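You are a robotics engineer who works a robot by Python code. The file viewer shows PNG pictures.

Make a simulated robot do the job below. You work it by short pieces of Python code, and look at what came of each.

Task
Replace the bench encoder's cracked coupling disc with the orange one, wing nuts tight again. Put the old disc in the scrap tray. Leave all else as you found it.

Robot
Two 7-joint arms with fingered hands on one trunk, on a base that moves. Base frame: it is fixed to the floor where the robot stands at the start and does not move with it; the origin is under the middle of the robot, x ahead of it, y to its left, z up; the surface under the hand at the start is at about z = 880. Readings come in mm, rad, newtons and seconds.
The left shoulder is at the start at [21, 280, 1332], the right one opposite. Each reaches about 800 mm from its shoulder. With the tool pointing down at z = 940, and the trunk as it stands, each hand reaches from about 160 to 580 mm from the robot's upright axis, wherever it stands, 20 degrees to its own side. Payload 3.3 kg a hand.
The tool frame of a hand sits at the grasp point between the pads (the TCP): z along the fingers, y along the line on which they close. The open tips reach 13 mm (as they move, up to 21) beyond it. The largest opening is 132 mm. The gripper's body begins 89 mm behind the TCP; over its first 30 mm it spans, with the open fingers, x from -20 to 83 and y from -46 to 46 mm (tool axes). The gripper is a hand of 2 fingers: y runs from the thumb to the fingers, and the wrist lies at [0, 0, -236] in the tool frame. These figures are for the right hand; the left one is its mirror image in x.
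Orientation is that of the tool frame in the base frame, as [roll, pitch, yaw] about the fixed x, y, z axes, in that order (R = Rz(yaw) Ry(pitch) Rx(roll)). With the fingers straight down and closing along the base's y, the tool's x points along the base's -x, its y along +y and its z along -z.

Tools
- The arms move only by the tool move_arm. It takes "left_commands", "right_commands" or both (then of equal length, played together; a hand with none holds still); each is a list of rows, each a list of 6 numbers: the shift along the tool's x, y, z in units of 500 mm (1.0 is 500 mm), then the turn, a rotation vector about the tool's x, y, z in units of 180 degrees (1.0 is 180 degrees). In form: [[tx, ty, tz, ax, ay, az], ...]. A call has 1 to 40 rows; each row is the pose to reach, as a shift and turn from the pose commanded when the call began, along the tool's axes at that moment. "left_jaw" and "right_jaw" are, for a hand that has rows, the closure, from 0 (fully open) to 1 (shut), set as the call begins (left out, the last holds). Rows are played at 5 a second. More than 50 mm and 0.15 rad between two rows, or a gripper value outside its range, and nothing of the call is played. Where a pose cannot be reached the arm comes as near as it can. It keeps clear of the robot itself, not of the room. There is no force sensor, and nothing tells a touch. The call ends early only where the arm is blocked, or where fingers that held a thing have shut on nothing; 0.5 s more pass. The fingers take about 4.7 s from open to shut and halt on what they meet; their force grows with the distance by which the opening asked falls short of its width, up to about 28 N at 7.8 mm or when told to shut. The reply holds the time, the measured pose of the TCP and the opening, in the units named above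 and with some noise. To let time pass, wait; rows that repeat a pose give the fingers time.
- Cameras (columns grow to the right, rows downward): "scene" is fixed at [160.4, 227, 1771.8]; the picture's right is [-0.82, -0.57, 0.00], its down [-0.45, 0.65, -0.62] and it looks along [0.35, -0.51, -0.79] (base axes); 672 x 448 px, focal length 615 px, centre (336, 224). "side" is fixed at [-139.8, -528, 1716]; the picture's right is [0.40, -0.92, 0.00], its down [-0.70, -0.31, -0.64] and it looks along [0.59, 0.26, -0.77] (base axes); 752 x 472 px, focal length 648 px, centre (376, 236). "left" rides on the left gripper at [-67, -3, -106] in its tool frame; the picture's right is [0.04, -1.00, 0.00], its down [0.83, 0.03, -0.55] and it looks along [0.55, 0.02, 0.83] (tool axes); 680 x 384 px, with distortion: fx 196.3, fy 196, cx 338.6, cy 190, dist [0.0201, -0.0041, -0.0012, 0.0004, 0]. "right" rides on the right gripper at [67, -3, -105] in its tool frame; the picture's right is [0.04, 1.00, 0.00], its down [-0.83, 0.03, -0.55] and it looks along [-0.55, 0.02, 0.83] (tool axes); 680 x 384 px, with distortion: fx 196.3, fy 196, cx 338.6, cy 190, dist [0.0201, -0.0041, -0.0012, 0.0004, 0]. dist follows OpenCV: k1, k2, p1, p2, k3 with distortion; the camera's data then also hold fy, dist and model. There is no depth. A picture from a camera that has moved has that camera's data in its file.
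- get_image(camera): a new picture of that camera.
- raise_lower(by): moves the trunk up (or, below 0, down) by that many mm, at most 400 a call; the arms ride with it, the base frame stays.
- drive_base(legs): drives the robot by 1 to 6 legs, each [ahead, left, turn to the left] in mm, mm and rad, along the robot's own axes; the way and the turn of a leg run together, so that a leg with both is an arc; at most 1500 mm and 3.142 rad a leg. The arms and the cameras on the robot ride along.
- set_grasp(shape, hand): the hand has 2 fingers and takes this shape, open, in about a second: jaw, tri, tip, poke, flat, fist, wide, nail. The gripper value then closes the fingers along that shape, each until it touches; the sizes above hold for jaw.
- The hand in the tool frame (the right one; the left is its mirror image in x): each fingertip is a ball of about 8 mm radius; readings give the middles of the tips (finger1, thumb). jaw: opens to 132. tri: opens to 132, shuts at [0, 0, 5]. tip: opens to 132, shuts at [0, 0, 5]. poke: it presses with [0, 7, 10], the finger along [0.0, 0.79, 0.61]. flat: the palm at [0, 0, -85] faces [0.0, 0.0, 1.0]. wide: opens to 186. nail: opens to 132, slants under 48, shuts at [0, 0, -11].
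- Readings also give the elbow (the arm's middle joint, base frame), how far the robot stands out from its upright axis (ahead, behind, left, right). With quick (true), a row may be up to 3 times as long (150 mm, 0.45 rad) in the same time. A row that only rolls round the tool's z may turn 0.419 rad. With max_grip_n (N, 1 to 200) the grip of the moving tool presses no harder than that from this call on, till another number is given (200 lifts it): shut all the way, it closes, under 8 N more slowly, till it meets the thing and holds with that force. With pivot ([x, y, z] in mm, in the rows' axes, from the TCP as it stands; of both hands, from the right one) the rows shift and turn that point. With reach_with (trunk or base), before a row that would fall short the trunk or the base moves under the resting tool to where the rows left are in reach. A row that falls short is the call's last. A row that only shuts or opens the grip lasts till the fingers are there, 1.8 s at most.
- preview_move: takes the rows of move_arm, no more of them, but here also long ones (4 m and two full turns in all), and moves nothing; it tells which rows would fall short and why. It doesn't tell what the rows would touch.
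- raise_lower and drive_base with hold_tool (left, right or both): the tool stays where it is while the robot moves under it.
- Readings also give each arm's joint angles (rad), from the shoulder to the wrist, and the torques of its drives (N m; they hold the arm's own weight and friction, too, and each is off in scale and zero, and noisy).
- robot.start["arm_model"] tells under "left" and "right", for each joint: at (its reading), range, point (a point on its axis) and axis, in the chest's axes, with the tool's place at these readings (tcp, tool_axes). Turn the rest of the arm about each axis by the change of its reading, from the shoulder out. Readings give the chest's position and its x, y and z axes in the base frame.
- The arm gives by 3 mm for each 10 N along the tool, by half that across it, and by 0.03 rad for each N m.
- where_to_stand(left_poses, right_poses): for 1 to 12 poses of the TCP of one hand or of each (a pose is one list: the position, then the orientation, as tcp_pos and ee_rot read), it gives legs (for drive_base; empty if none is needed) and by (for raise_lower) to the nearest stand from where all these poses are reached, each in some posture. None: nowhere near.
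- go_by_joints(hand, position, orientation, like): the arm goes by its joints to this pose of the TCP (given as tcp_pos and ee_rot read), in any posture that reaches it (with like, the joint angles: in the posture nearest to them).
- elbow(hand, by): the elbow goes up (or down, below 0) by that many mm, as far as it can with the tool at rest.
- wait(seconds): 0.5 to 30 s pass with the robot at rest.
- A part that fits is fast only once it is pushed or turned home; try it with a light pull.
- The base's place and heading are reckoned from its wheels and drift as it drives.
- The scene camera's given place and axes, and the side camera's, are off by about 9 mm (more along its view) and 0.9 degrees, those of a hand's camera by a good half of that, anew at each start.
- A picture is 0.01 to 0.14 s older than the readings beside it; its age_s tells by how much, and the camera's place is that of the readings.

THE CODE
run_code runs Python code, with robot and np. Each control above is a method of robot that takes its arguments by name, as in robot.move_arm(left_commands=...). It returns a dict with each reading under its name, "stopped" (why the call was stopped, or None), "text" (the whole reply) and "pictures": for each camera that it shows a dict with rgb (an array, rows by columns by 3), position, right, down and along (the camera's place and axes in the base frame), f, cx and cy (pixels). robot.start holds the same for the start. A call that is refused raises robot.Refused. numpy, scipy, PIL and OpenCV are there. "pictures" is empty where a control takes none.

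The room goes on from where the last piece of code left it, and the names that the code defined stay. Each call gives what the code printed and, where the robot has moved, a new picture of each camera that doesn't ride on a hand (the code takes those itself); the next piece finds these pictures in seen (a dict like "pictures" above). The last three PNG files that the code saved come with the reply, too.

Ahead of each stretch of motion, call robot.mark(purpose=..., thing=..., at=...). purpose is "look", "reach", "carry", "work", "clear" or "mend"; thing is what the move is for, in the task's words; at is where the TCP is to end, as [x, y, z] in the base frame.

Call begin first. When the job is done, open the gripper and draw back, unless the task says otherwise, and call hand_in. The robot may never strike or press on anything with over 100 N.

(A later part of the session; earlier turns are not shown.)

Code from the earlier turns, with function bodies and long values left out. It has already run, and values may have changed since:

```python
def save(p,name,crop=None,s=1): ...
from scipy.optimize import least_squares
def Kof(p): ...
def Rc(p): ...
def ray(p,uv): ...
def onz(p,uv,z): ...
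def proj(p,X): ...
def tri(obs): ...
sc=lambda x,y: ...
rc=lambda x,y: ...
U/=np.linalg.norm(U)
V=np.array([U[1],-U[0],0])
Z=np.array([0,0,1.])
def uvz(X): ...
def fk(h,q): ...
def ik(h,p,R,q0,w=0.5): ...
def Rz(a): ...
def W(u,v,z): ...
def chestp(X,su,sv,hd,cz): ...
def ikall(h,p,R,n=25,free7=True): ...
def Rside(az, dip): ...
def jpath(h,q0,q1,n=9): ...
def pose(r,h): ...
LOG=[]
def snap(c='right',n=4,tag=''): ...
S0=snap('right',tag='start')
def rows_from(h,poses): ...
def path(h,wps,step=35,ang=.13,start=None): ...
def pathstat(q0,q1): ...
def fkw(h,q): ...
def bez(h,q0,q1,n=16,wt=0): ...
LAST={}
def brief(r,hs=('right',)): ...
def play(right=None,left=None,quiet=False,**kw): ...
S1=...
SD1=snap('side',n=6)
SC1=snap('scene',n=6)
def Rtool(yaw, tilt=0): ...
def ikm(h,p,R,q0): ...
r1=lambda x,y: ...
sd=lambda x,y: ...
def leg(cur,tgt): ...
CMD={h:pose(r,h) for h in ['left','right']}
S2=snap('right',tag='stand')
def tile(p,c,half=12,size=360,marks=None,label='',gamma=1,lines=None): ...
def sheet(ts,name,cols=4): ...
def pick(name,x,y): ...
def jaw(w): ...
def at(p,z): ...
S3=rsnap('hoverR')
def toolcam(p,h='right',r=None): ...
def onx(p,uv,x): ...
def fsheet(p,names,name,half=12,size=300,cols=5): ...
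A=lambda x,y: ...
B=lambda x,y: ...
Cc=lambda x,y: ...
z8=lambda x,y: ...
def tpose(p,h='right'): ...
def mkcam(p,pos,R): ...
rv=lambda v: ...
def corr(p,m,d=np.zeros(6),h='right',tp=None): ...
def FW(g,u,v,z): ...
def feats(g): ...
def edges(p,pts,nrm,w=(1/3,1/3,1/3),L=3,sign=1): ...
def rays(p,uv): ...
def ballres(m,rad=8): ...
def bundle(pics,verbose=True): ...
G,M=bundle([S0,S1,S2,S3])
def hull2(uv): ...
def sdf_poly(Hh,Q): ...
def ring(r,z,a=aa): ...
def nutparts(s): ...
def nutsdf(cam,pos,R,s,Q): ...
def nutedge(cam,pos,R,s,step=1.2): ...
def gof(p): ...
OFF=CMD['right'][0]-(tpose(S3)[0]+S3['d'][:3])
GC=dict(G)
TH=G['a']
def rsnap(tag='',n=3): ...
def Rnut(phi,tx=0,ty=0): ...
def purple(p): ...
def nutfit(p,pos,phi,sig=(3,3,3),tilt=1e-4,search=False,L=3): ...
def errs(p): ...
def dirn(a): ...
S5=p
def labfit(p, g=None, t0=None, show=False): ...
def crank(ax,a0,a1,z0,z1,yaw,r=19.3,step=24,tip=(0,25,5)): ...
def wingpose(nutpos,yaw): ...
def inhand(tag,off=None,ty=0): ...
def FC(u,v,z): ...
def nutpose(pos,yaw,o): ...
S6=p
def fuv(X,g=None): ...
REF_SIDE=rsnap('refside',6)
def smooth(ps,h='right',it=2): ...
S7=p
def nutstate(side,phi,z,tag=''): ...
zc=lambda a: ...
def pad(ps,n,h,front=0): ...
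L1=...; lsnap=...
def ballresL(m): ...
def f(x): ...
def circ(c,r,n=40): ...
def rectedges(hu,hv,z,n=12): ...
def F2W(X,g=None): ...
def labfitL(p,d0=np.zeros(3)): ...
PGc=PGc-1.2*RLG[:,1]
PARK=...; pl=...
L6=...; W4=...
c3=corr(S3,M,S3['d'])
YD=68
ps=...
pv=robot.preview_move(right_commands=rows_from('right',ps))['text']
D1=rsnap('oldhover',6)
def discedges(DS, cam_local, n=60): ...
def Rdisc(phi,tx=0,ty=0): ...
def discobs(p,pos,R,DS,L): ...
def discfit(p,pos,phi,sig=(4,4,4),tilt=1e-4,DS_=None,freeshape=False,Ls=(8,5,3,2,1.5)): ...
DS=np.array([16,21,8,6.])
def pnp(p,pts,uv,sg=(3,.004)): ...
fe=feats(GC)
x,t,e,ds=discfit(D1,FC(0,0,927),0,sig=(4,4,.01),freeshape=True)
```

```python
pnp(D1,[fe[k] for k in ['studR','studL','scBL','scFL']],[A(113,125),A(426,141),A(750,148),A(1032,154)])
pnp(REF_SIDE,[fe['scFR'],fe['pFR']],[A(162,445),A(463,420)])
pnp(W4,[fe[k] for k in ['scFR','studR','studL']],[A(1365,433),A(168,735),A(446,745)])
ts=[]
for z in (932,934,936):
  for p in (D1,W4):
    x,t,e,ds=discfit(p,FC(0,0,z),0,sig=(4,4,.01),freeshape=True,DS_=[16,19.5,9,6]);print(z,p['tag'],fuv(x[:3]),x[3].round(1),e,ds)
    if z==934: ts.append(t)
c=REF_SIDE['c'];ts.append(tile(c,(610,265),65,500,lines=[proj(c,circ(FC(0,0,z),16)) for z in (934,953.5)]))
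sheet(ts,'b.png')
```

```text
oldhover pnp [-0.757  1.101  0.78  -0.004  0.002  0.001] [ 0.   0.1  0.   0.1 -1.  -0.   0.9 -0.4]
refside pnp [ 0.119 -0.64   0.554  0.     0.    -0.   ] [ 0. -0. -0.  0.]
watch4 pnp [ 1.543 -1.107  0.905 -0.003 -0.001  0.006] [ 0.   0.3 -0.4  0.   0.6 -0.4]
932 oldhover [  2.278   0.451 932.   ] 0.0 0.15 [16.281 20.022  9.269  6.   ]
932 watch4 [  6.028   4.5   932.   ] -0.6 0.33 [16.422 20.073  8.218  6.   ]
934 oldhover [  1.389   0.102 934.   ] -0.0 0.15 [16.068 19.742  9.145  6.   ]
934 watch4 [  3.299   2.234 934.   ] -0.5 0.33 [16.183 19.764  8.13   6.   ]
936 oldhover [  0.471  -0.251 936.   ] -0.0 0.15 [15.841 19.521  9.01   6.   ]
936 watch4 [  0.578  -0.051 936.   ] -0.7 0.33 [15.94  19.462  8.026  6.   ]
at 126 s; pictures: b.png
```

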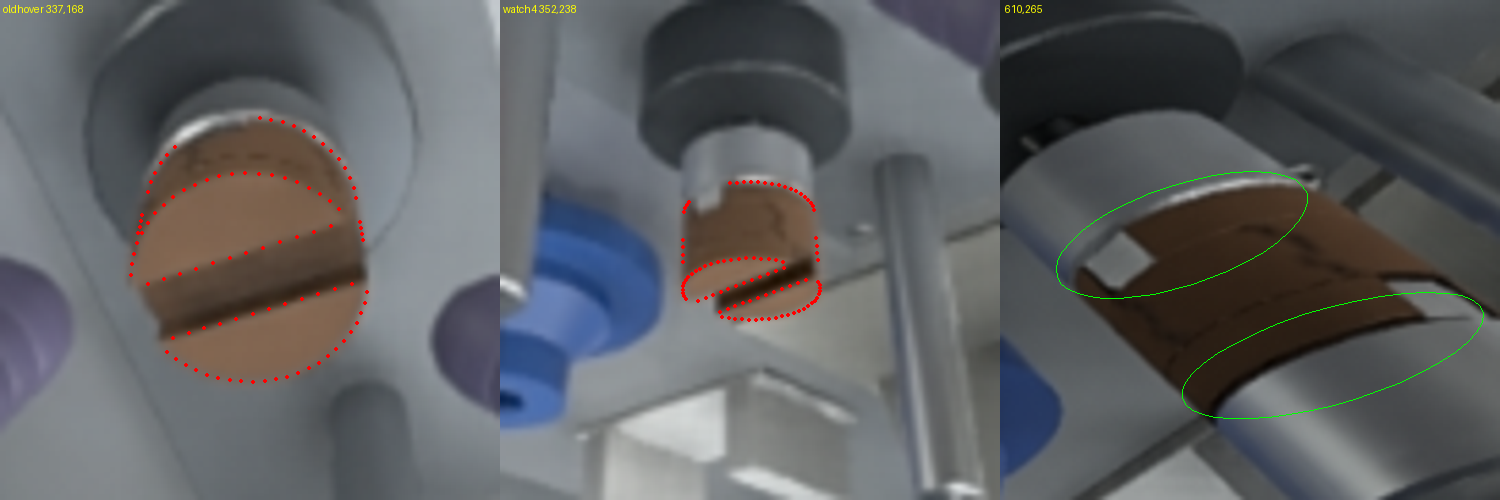

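```python
DS=np.array([15.87,19.5,8.8,6]);ZD=936.
pd=FC(0.3,0,ZD+15)+np.array([.6,-1,-.5]);Rd=Rtool(YD)
r=play(path('right',[(pd,Rd,7)]))
D2=rsnap('oldat',6);x,t0,e,ds=discfit(D2,FC(0,0,ZD),0);print('disc in tool',Rd.T@(x[:3]-pd),x[3],e)
r=play([(pd,Rd)]*4,right_jaw=1,max_grip_n=12);brief(r,['left'])
D3=rsnap('oldgrip',6);x,t1,e,ds=discfit(D3,FC(0,0,ZD),0,tilt=.2);print('disc in tool',Rd.T@(x[:3]-pd),x[3:],e)
robot.mark(purpose='carry',thing='cracked coupling disc',at=FC(-252,-25,903).tolist())
r=play(path('right',[(pd+9*Z,Rd,3),(pd+45*Z,Rd,12)]))
D4=rsnap('oldup',6);x,t2,e,ds=discfit(D4,FC(0,0,ZD+45),0,tilt=.2);print('disc in tool',Rd.T@(x[:3]-pd-45*Z),x[3:],e)
sheet([t0,t1,t2],'a.png');save(D4,'b.png',(280,90,400,230),8)
```

```text
t 127.2 stopped None
  right [463.6, -396.8, 950.5] [-3.141, -0.002, -2.253] w 44.9 [[0.0, 30.3, 4.4], [0.1, -30.5, 3.9]] 
   q [1.716, 0.204, -2.171, 1.461, -1.014, 0.192, 0.106] tq [15.9, 0.15, 4.9, -1.14, -0.2, 0.08, -0.23]
disc in tool [ 0.115 -0.209 14.597] -0.5869476709212792 0.22
t 129.0 stopped None
  right [463.6, -397.1, 950.8] [-3.141, -0.002, -2.253] w 28.0 [[-0.4, 21.3, 4.9], [0.0, -21.4, 4.3]] 
   q [1.717, 0.206, -2.171, 1.461, -1.014, 0.194, 0.106] tq [15.78, -0.14, 5.05, -1.31, -0.15, -0.01, -0.23]
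t 129.0 stopped None
  left [510.6, -97.2, 1108.5] [3.134, 1.132, 1.968] w 49.9 [[-0.3, 32.4, 4.7], [0.1, -32.7, 3.7]] 
   q [0.237, 0.602, -0.101, 2.391, -1.187, -0.447, 2.84] tq [10.21, 2.88, 3.53, 5.61, 2.15, 0.47, 0.15]
disc in tool [-0.252  0.122 14.093] [ 0.676  0.001 -0.012] 0.17
t 130.6 stopped None
  right [462.6, -396.0, 995.3] [-3.141, 0.0, -2.253] w 28.0 [[-0.4, 21.3, 4.9], [0.0, -21.4, 4.3]] 
   q [1.815, 0.239, -2.121, 1.536, -1.086, 0.244, 0.133] tq [15.38, -0.29, 5.16, -1.99, -0.2, 0.09, -0.24]
disc in tool [-0.484  0.174 14.33 ] [ 0.531  0.005 -0.014] 0.19
at 131 s; pictures: scene, side, a.png, b.png
```

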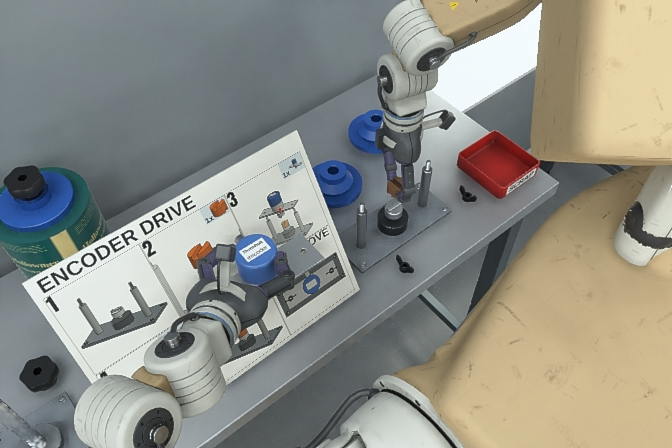

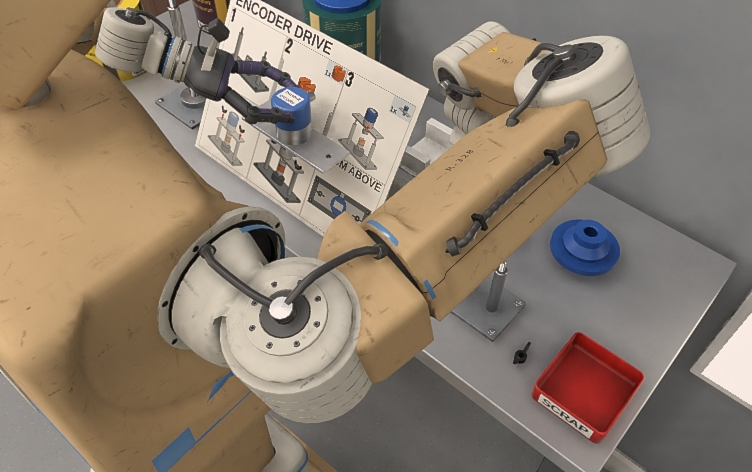

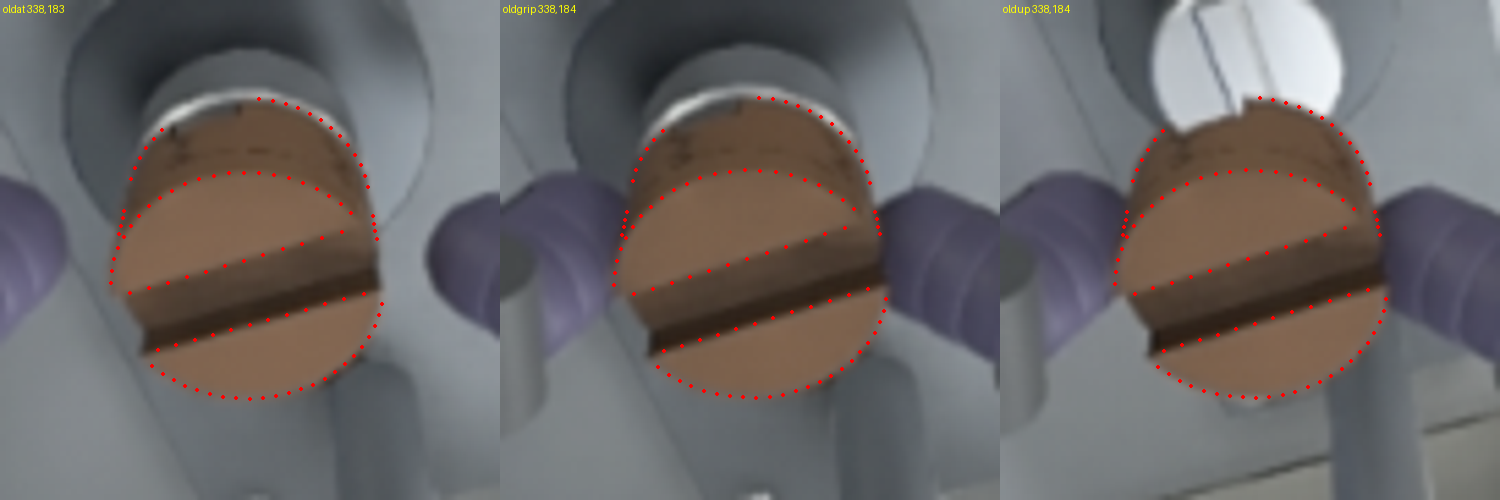

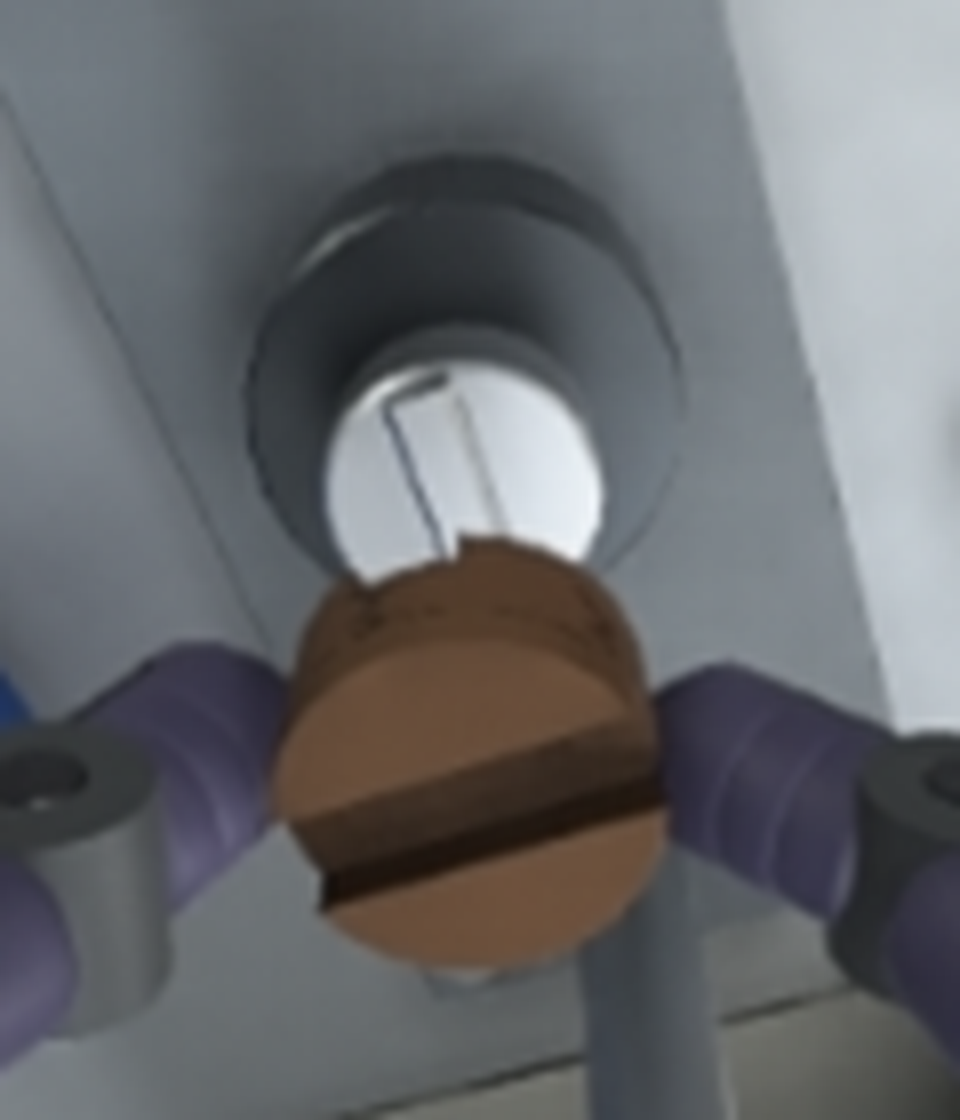

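```python
c2=corr(S2,M,S2['d']+np.r_[OFF,0,0,0]);c6=S6['c']
X=tri([(c2,(153.5,40.5)),(c6,(18.5,75))]);print(fuv(X[0]),X[1]);zr=X[0][2]
print([fuv(onz(c2,q,zr)).round() for q in [(153,39),(248,46),(257,139),(188,135)]])
X=tri([(S7['c'],(577,115)),(W4['c'],(288,268))]);print('new',fuv(X[0]),X[1])
ts=[]
for p in [S7,S5,[q for q in LOG if q['tag']=='a570'][0]]:
    x,t,e,ds=discfit(p,at(X[0],882),-22,sig=(8,8,.3));print(fuv(x[:3]),x[3],e);ts.append(t)
sheet(ts,'a.png')
TRAY=np.mean([onz(c2,q,zr) for q in [(153,39),(248,46),(257,139),(188,135)]],0);print(fuv(TRAY))
ps=smooth(path('right',[(FC(-10,-10,1040),None,22),(at(TRAY,1040)+45*U,Rtool(45),35),(at(TRAY,975),None,28),(at(TRAY,915),None,20),(at(TRAY,901),None,7)]),it=1)
print([fuv(p).round() for p,_ in ps]);print(robot.preview_move(right_commands=rows_from('right',ps))['text'])
```

```text
[-305.847  -82.263  910.312] [0.7, 0.7]
[array([-306.,  -83.,  910.]), array([-191.,  -85.,  910.]), array([-200.,   35.,  910.]), array([-307.,   36.,  910.])]
new [ 87.156 278.885 896.189] [0.1, 0.1]
[ 86.826 277.87  881.551] -19.17132456472124 0.27
[ 85.794 278.245 881.663] -19.32495521913769 0.2
[ 87.257 277.486 881.566] -18.9000987896075 0.23
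[-250.876  -24.084  910.312]
[array([  -4.,   -3., 1010.]), array([  -7.,   -6., 1025.]), array([ -17.,  -10., 1036.]), array([ -43.,  -12., 1040.]), array([ -75.,  -15., 1040.]), array([-108.,  -17., 1040.]), array([-141.,  -20., 1040.]), array([-173.,  -22., 1040.]), array([-201.,  -24., 1035.]), array([-221.,  -24., 1018.]), array([-236.,  -24.,  997.]), array([-247.,  -24.,  975.]), array([-251.,  -24.,  955.]), array([-251.,  -24.,  935.]), array([-251.,  -24.,  918.]), array([-251.,  -24.,  908.]), array([-251.,  -24.,  901.])]
every row is in reach
right fingertips at the last pose, as now bent (base frame): [[358.0, -611.0, 896.0], [377.0, -648.0, 897.0]]
at 131 s; pictures: scene, side, a.png
```

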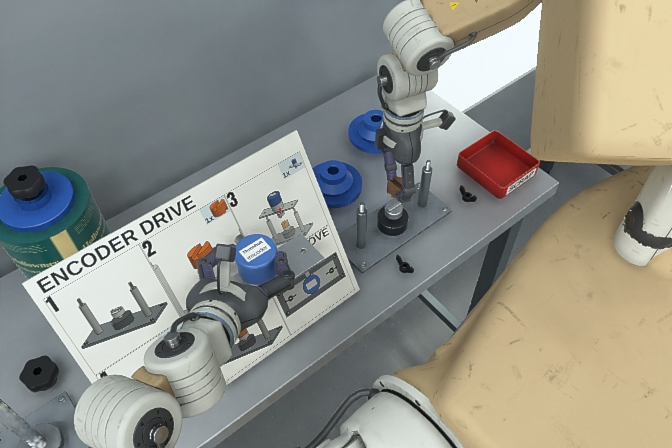

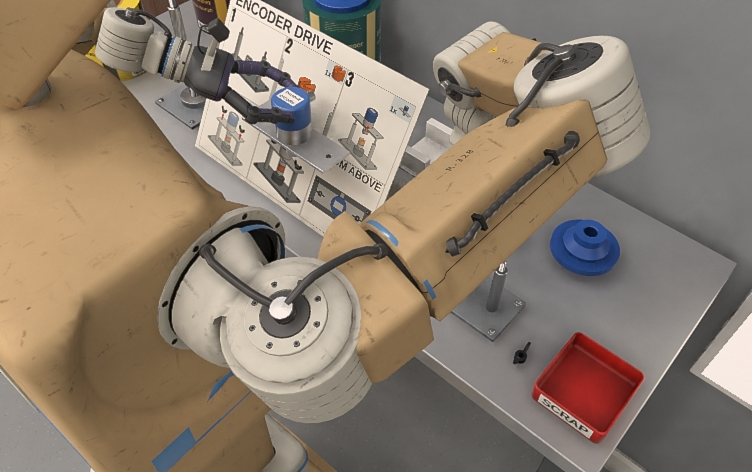

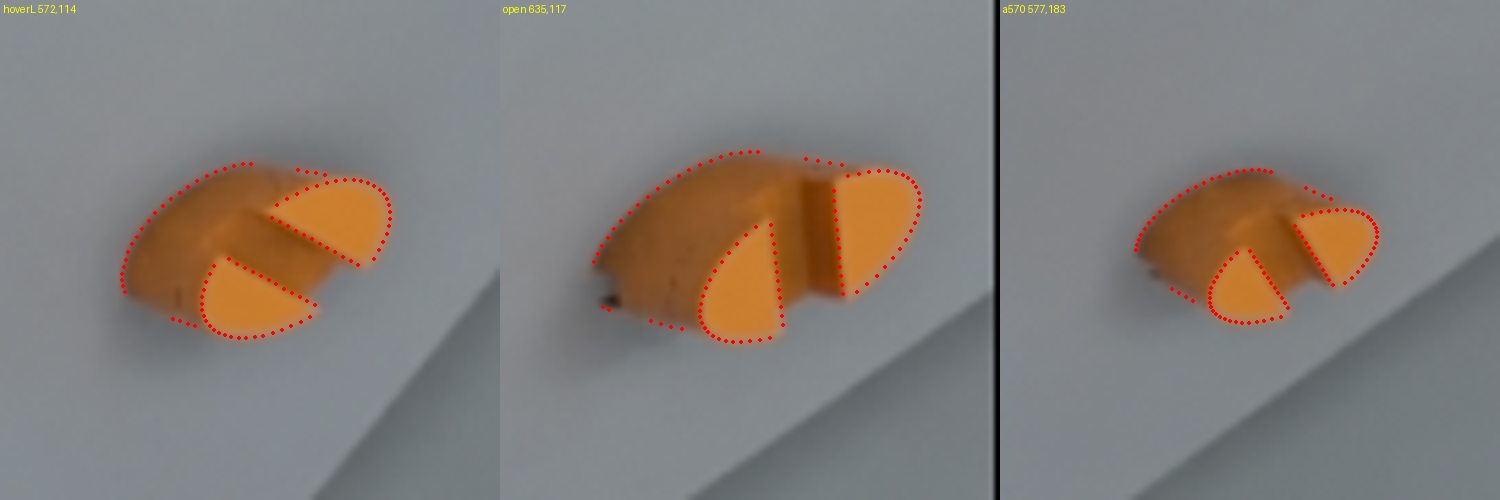

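```python
robot.mark(purpose='carry',thing='cracked coupling disc',at=at(TRAY,901).tolist())
r=play(ps)
if not r['stopped']:
    robot.mark(purpose='clear',thing='cracked coupling disc',at=at(TRAY,1040).tolist())
    r=play([CMD['right']]*3,right_jaw=jaw(45))
    p=rsnap('tray');save(p,'r.png',s=2)
sheet([tile(SC1,(410,45),45,400),tile(L1,(328,40),45,400),tile(L6,(380,35),45,400),tile(SD1,(715,350),45,400),tile(S2,(80,185),45,400),tile(S0,(160,235),45,400),tile(S1,(80,205),45,400)],'a.png')
```

```text
t 135.0 stopped None
  right [368.3, -628.9, 900.9] [3.139, 0.0, -2.648] w 28.0 [[-0.4, 21.3, 4.9], [0.0, -21.4, 4.3]] 
   q [1.583, 0.852, -2.155, 1.443, -0.995, 0.073, -0.157] tq [13.5, -0.14, 5.11, -0.67, -0.2, -0.07, -0.18]
t 136.4 stopped None
  right [368.3, -628.9, 901.0] [3.139, 0.0, -2.648] w 44.9 [[0.2, 31.0, 4.8], [0.0, -30.9, 4.6]] 
   q [1.583, 0.852, -2.155, 1.443, -0.995, 0.073, -0.157] tq [12.97, -0.21, 4.92, -0.88, -0.12, 0.02, -0.21]
at 136 s; pictures: scene, side, r.png, a.png
```

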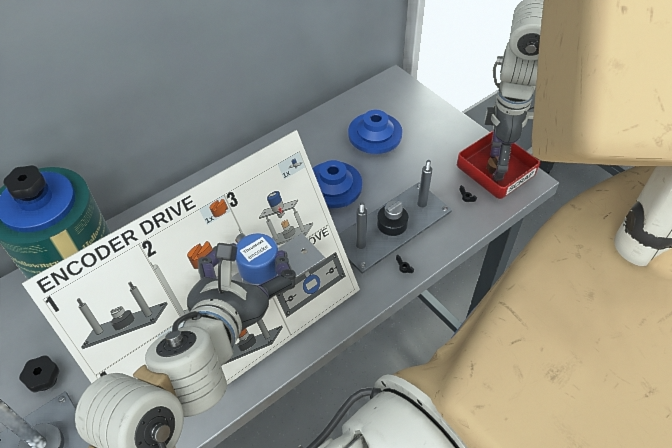

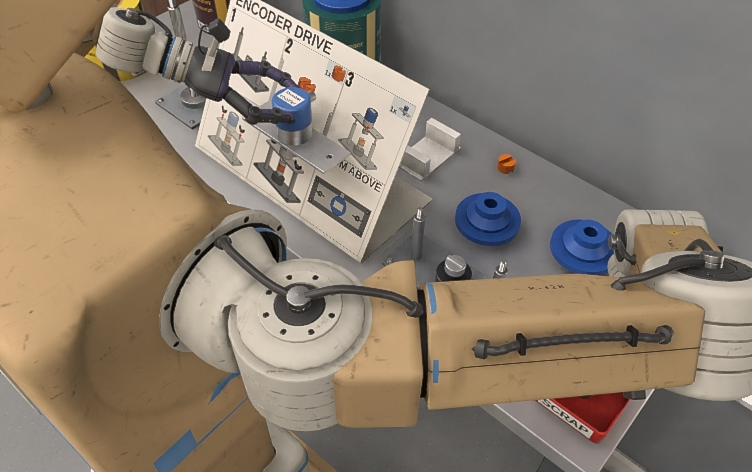

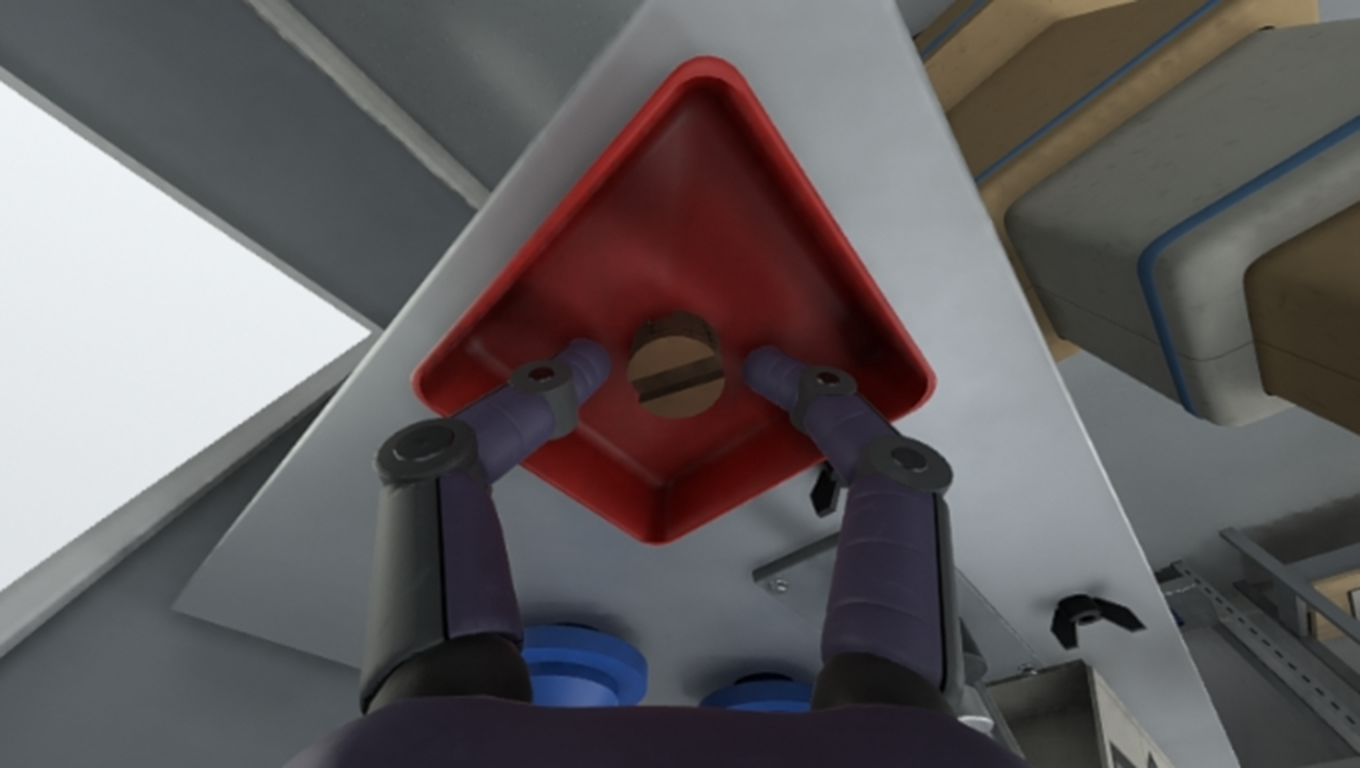

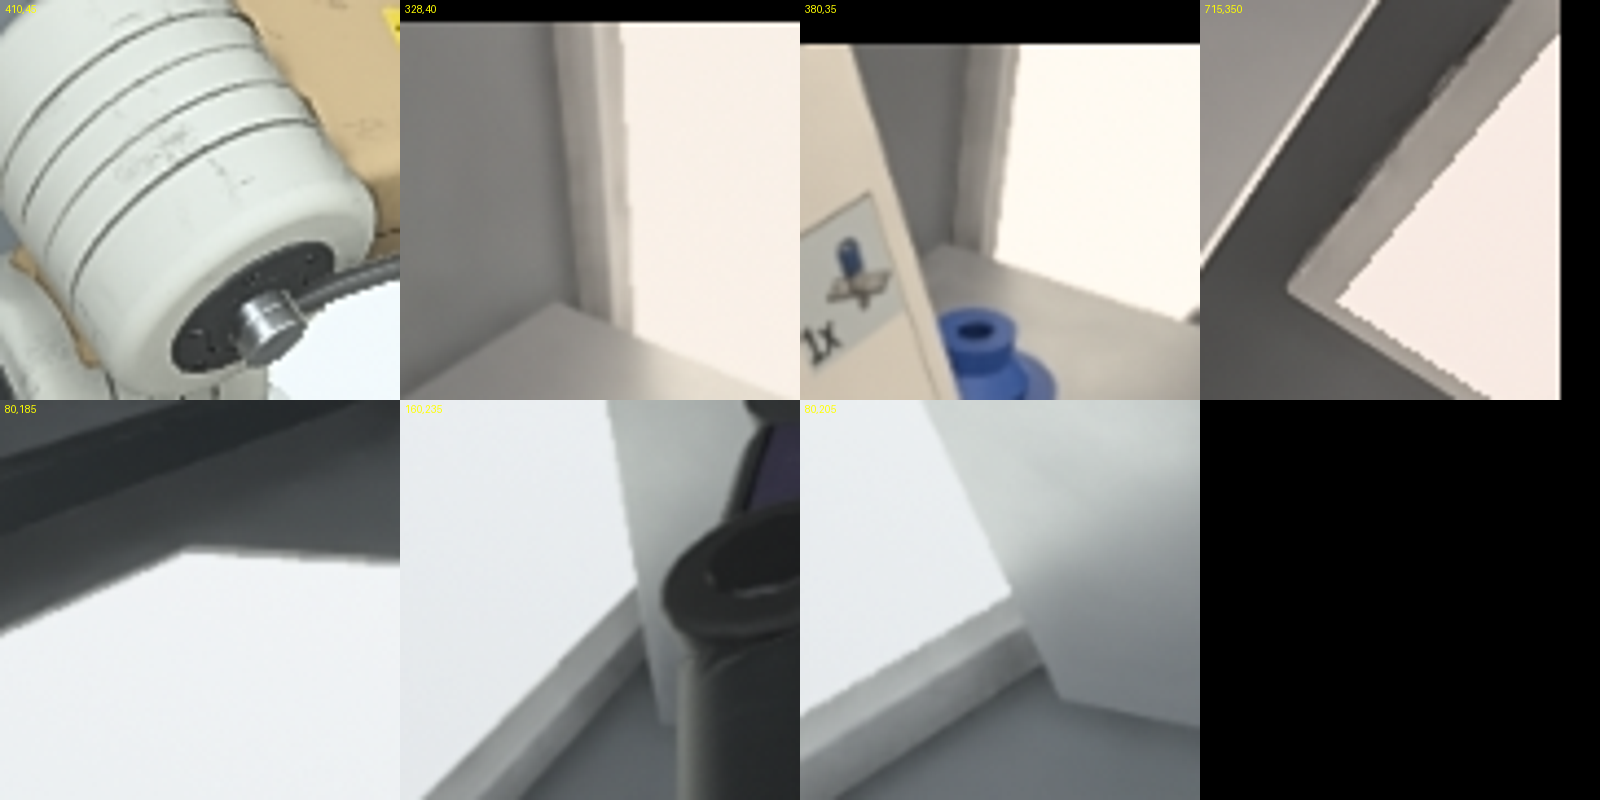

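```python
X=tri([(SD1,(700,372.5)),(p['c'],(185,165))]);print('window',fuv(X[0]),X[1],'skirt',[fuv(onz(p['c'],q,0)).round() for q in [(145,0),(245,95)]])
for a_,b_ in [((542,80),(503,108)),((505,66),(573,128))]:
    X=tri([(D1['c'],a_),(p['c'],b_)]);print('column corner',chestp(X[0],170,-430,-.276,0),X[1])
ND=FC(86.5,278,881.7);cur=LAST['r']['robot x, y, heading'];print(cur,fuv([cur[0],cur[1],0]))
for su,sv,hd in [(170,-385,42),(170,-370,38),(150,-385,42),(150,-400,45),(170,-425,52)]:
    S_=FC(su,sv,0);H=TH+np.radians(hd);s=[]
    for z in (15,120):
        Xc=Rz(-H)@(ND+z*Z-S_)-[6,2,1330];q,e,m=ikm('right',Xc,Rz(-H)@Rtool(49),np.array([1.5,.7,-2.1,1.1,-1,.1,.3]));s.append((q.round(2),round(e,1),round(m,2)))
    print(su,sv,hd,Xc.round(),*s)
```

```text
window [-378.597  259.172  669.82 ] [3.2, 3.2] skirt [array([-920.,  347.,    0.]), array([-494.,  352.,    0.])]
column corner [ 126.924 -136.781  647.659] [83.9, 83.9]
column corner [ 121.134 -117.799  661.862] [0.1, 0.1]
[101.9, -116.1, -0.276] [ 162.831 -428.124    0.   ]
170 -385 42 [ 431. -508. -328.] (array([ 1.41,  0.7 , -2.09,  0.72, -1.05,  0.36,  0.03]), np.float64(0.0), np.float64(0.42)) (array([ 1.77,  0.8 , -2.22,  1.  , -1.21,  0.38,  0.1 ]), np.float64(0.0), np.float64(0.26))
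170 -370 38 [ 453. -467. -328.] (array([ 1.42,  0.59, -2.11,  0.69, -1.05,  0.38,  0.04]), np.float64(0.0), np.float64(0.41)) (array([ 1.75,  0.69, -2.22,  0.99, -1.19,  0.41,  0.13]), np.float64(0.0), np.float64(0.27))
150 -385 42 [ 444. -493. -328.] (array([ 1.41,  0.63, -2.12,  0.65, -1.04,  0.41,  0.05]), np.float64(0.0), np.float64(0.42)) (array([ 1.75,  0.74, -2.22,  0.95, -1.2 ,  0.41,  0.12]), np.float64(0.0), np.float64(0.26))
150 -400 45 [ 429. -526. -328.] (array([ 1.4 ,  0.69, -2.13,  0.62, -1.04,  0.44,  0.02]), np.float64(0.0), np.float64(0.43)) (array([ 1.75,  0.8 , -2.23,  0.92, -1.22,  0.41,  0.08]), np.float64(0.0), np.float64(0.25))
170 -425 52 [ 361. -607. -328.] (array([ 1.37,  0.94, -2.06,  0.7 , -1.03,  0.4 , -0.05]), np.float64(0.0), np.float64(0.43)) (array([ 1.79,  1.05, -2.22,  0.94, -1.26,  0.35, -0.03]), np.float64(0.0), np.float64(0.21))
at 136 s; pictures: none, as the robot has not moved
```

```python
ST0=np.array(cur);ST1=np.array([*FC(160,-378,0)[:2],TH+np.radians(40)])
def carry(ps_,a,b):  # pose riding with the base from stand a to stand b
    Rr=Rz(b[2]-a[2]);return Rr@(ps_[0]-[a[0],a[1],0])+[b[0],b[1],0],Rr@ps_[1]
pt,Rt=carry((at(ND,985),Rtool(49)),ST1,ST0);print(fuv(pt))
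ps=smooth(path('right',[(at(TRAY,935),None,12),(pt,Rt,25)],ang=.14),it=1)
pv=robot.preview_move(right_commands=rows_from('right',ps))['text'];print(pv);assert pv.startswith('every')
r=play(ps)
def drive(tgt):
    a=np.array(LAST['r']['robot x, y, heading']);r=robot.drive_base(legs=[leg(a,tgt)]);LAST['r']=r;b=np.array(r['robot x, y, heading'])
    for h in CMD: CMD[h]=carry(CMD[h],a,b)
    brief(r,['left','right']);print(tgt,b,[(pose(r,h)[0]-CMD[h][0]).round(1) for h in CMD]);return r
robot.mark(purpose='reach',thing='orange coupling disc',at=at(ND,897).tolist())
r=drive(ST1)
N1=rsnap('newhigh');x,t,e,ds=discfit(N1,ND,-19,sig=(10,10,.5),Ls=(14,8,5,3,2,1.5));print(fuv(x[:3]),x[3],e,fuv(CMD['right'][0]));sheet([t],'a.png');save(N1,'r.png',s=2)
```

```text
[-306.374   36.187  985.   ]
every row is in reach
right fingertips at the last pose, as now bent (base frame): [[413.0, -669.0, 980.0], [405.0, -731.0, 980.0]]
t 138.5 stopped None
  right [407.5, -701.2, 983.8] [3.136, -0.003, 3.02] w 44.9 [[0.2, 31.0, 4.8], [0.0, -30.9, 4.6]] 
   q [1.689, 0.754, -2.089, 0.969, -1.246, 0.318, 0.091] tq [14.84, -0.97, 4.62, -1.63, -0.18, -0.03, -0.17]
t 140.6 stopped None
  left [454.6, 139.9, 1109.0] [3.131, 1.133, 2.653] w 49.9 [[-0.3, 32.4, 4.7], [0.1, -32.7, 3.7]] 
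   q [0.243, 0.606, -0.101, 2.396, -1.19, -0.447, 2.852] tq [10.84, 2.29, 3.17, 5.49, 2.1, 0.39, 0.15]
  right [757.5, -391.6, 982.8] [-3.142, -0.004, -2.573] w 44.9 [[0.2, 31.0, 4.8], [0.0, -30.9, 4.6]] 
   q [1.691, 0.752, -2.089, 0.972, -1.246, 0.314, 0.093] tq [14.88, -0.64, 4.18, -1.98, -0.04, 0.03, -0.22]
[ 149.034 -133.385    0.403] [ 146.    -129.8      0.414] [array([ 5. , -5.5,  1. ]), array([ 2.4, -7.4, -2.2])]
[ 87.479 274.053 880.989] -19.437293452992705 0.38 [ 96.227 274.819 985.   ]
at 141 s; pictures: scene, side, a.png, r.png
```

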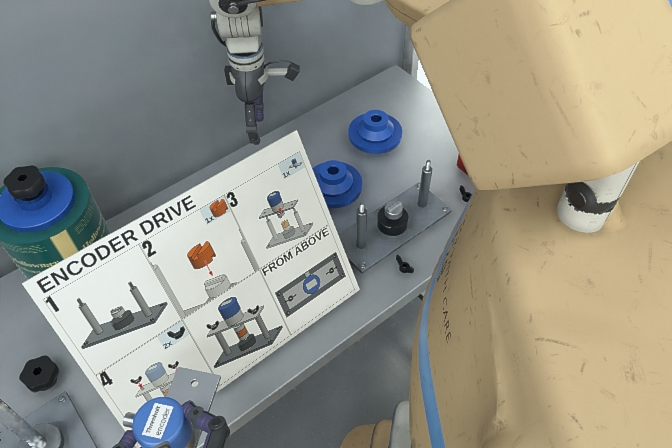

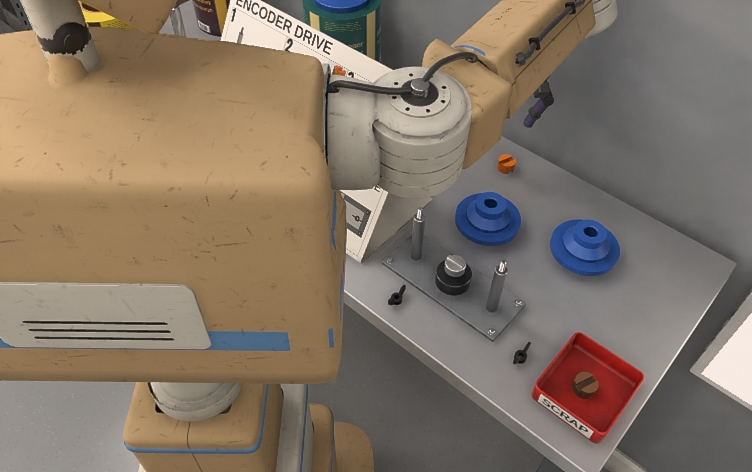

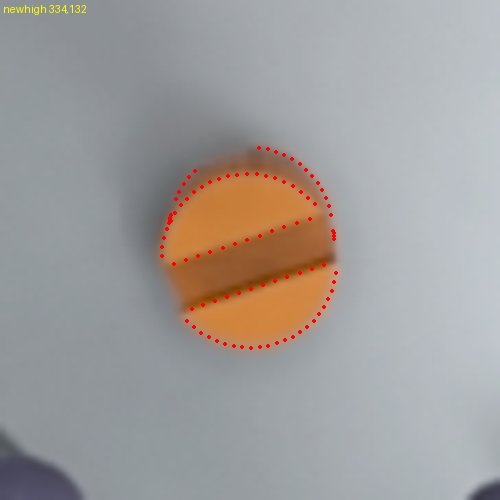

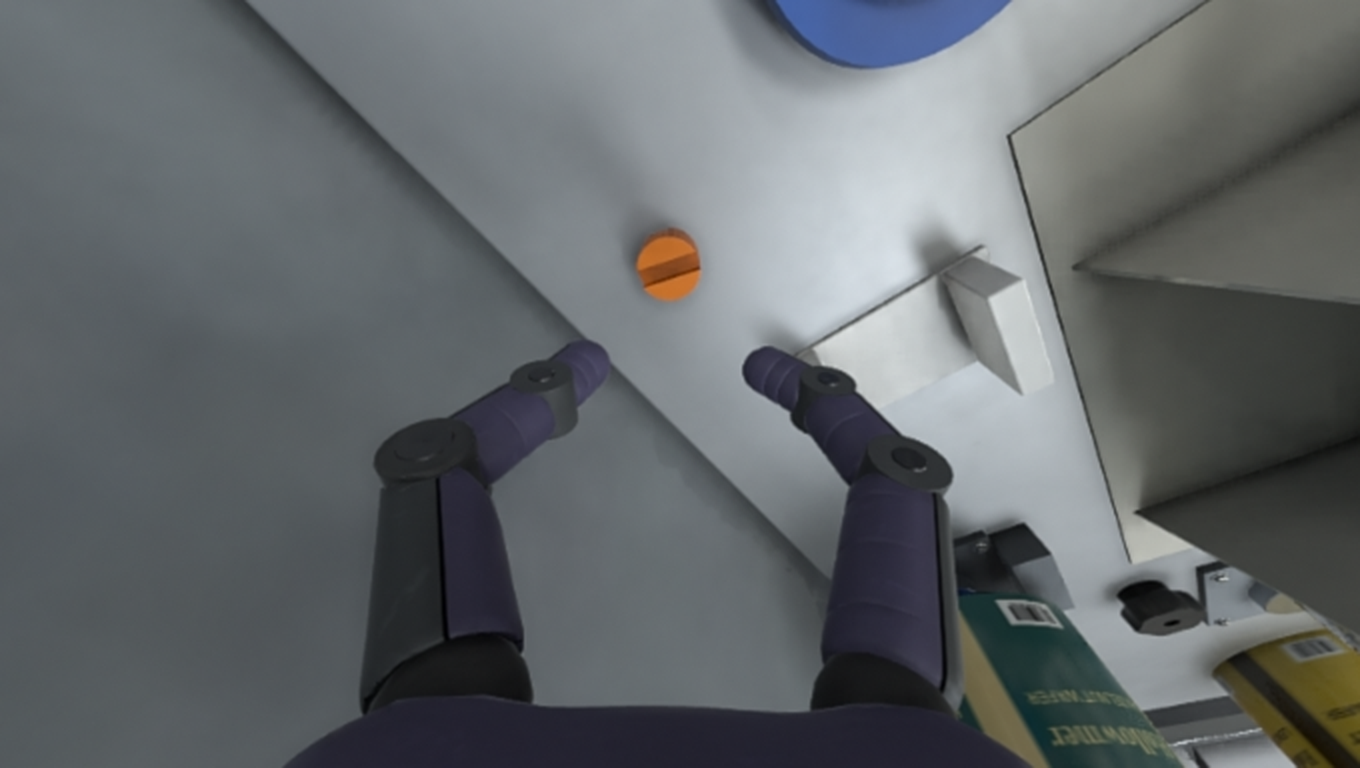

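```python
Rn=Rtool(x[3]+YD);X=x[:3]
ps=path('right',[(X+42*Z,Rn,16)]);pv=robot.preview_move(right_commands=rows_from('right',ps+[(X+12*Z,Rn)]))['text'];print(pv);assert pv.startswith('every')
r=play(ps)
N2=rsnap('newhover',6);x,t0,e,ds=discfit(N2,X,x[3],sig=(5,5,1.5));print(fuv(x[:3]),x[3],e)
Rn=Rtool(x[3]+YD);pn=x[:3]+15*Z
r=play(path('right',[(pn,Rn,7)]))
N3=rsnap('newat',6);x,t1,e,ds=discfit(N3,x[:3],x[3]);print('disc in tool',Rn.T@(x[:3]-pn),x[3],e)
sheet([t0,t1],'a.png')
```

```text
every row is in reach
right fingertips at the last pose, as now bent (base frame): [[737.0, -373.0, 887.0], [769.0, -426.0, 887.0]]
t 142.0 stopped None
  right [752.4, -397.8, 921.8] [3.137, -0.006, -2.592] w 44.9 [[0.2, 31.0, 4.8], [0.0, -30.9, 4.6]] 
   q [1.524, 0.733, -2.079, 0.885, -1.114, 0.307, 0.094] tq [15.18, 0.52, 4.02, -1.68, -0.08, -0.08, -0.15]
[ 88.361 275.694 880.866] -19.391399816173823 0.28
t 143.7 stopped None
  right [754.4, -399.4, 894.4] [3.136, -0.006, -2.588] w 45.2 [[0.2, 31.0, 4.8], [0.0, -30.9, 4.6]] 
   q [1.443, 0.679, -2.093, 0.775, -1.052, 0.344, 0.075] tq [15.38, 1.02, 3.62, -1.83, -0.13, -0.04, -0.22]
disc in tool [ 0.48   0.694 14.446] -19.253691644175326 0.31
at 144 s; pictures: scene, side, a.png
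```

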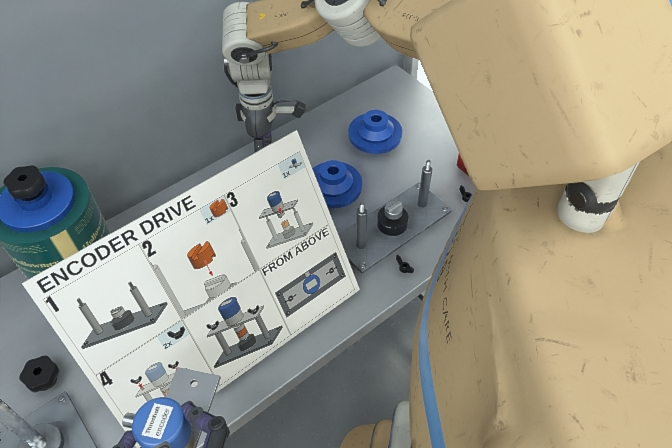

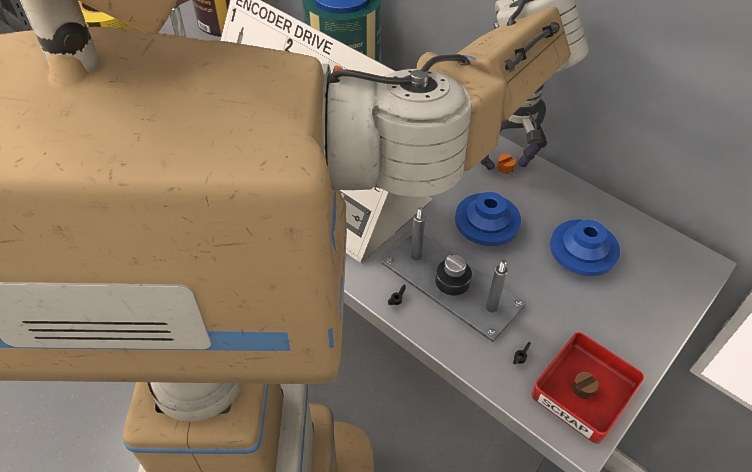

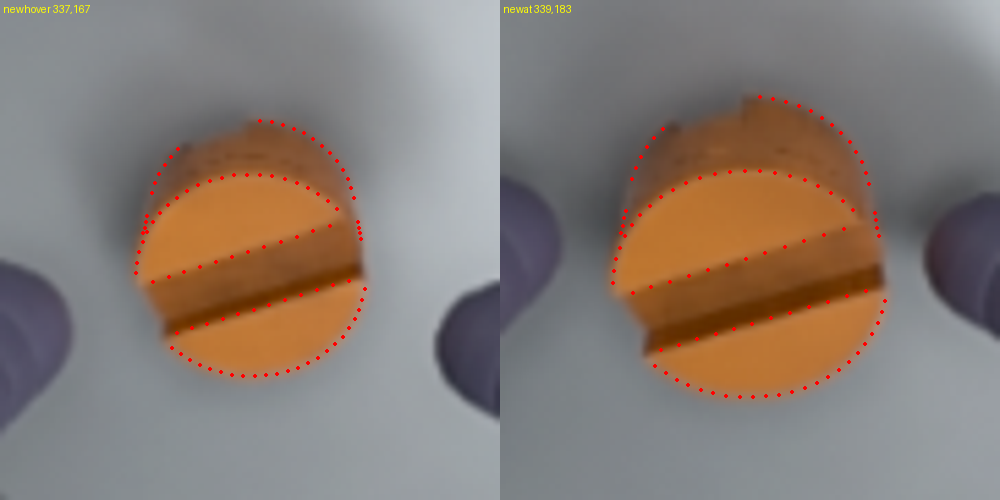

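```python
r=play([(pn,Rn)]*4,right_jaw=1,max_grip_n=15)
robot.mark(purpose='carry',thing='orange coupling disc',at=pd.tolist())
r=play(path('right',[(pn+20*Z,None,10),(at(pn,1030)-30*V-10*U,None,25)]))
def discinhand(tag,rel=-YD,off=(0,0,14.3)):
    p=rsnap(tag,6);t,R=CMD['right'];yaw=np.degrees(np.arctan2(-R[1,0],-R[0,0])-TH)
    x,tl,e,ds=discfit(p,t+R@np.array(off),yaw+rel,tilt=.2);o=R.T@(x[:3]-t);ax=R.T@Rdisc(*x[3:])[:,2]
    print(tag,'disc in tool',o.round(2),'rel',round(x[3]-yaw,2),'axis',ax.round(3),e);return o,x[3]-yaw,tl,p
o,rel,t0,p=discinhand('lifted')
assert abs(o[2]-14.3)<2 and not r['stopped']
r=drive(ST0+[0,0,.012])
o,rel,t1,N4=discinhand('back');sheet([t0,t1],'a.png');save(N4,'r.png',s=2)
L7=lsnap('park2');save(L7,'l.png',s=2)
```

```text
t 145.5 stopped None
  right [754.4, -399.4, 894.3] [3.136, -0.004, -2.592] w 27.4 [[-0.1, 21.8, 4.8], [0.3, -21.5, 3.5]] 
   q [1.443, 0.679, -2.093, 0.773, -1.052, 0.344, 0.075] tq [15.03, 0.68, 3.51, -2.05, -0.11, 0.0, -0.19]
t 147.5 stopped None
  right [722.5, -398.8, 1028.4] [3.136, -0.004, -2.592] w 27.4 [[-0.1, 21.8, 4.8], [0.3, -21.5, 3.5]] 
   q [1.862, 0.908, -2.08, 1.304, -1.346, 0.248, 0.241] tq [12.95, -2.9, 5.19, -1.74, -0.2, 0.1, -0.23]
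lifted disc in tool [ 0.13  0.57 14.1 ] rel -66.96 axis [ 0.021  0.011 -1.   ] 0.22
t 150.0 stopped None
  left [512.5, -91.4, 1108.5] [3.133, 1.134, 1.992] w 49.9 [[-0.3, 32.4, 4.7], [0.1, -32.7, 3.7]] 
   q [0.243, 0.604, -0.103, 2.393, -1.19, -0.447, 2.847] tq [10.15, 3.35, 3.51, 5.76, 2.18, 0.45, 0.13]
  right [393.7, -679.6, 1029.6] [-3.141, -0.002, 3.032] w 27.4 [[-0.1, 21.8, 4.8], [0.3, -21.5, 3.5]] 
   q [1.864, 0.911, -2.079, 1.316, -1.346, 0.236, 0.25] tq [13.42, -2.49, 5.37, -1.71, -0.14, 0.03, -0.24]
[ 101.9   -116.1     -0.264] [ 109.2  -120.5    -0.25] [array([-5.5, -0.4,  0.5]), array([-7. ,  3.3, -0.4])]
back disc in tool [ 0.27  0.53 13.9 ] rel -66.99 axis [ 0.024  0.009 -1.   ] 0.13
at 150 s; pictures: scene, side, a.png, r.png, l.png
```

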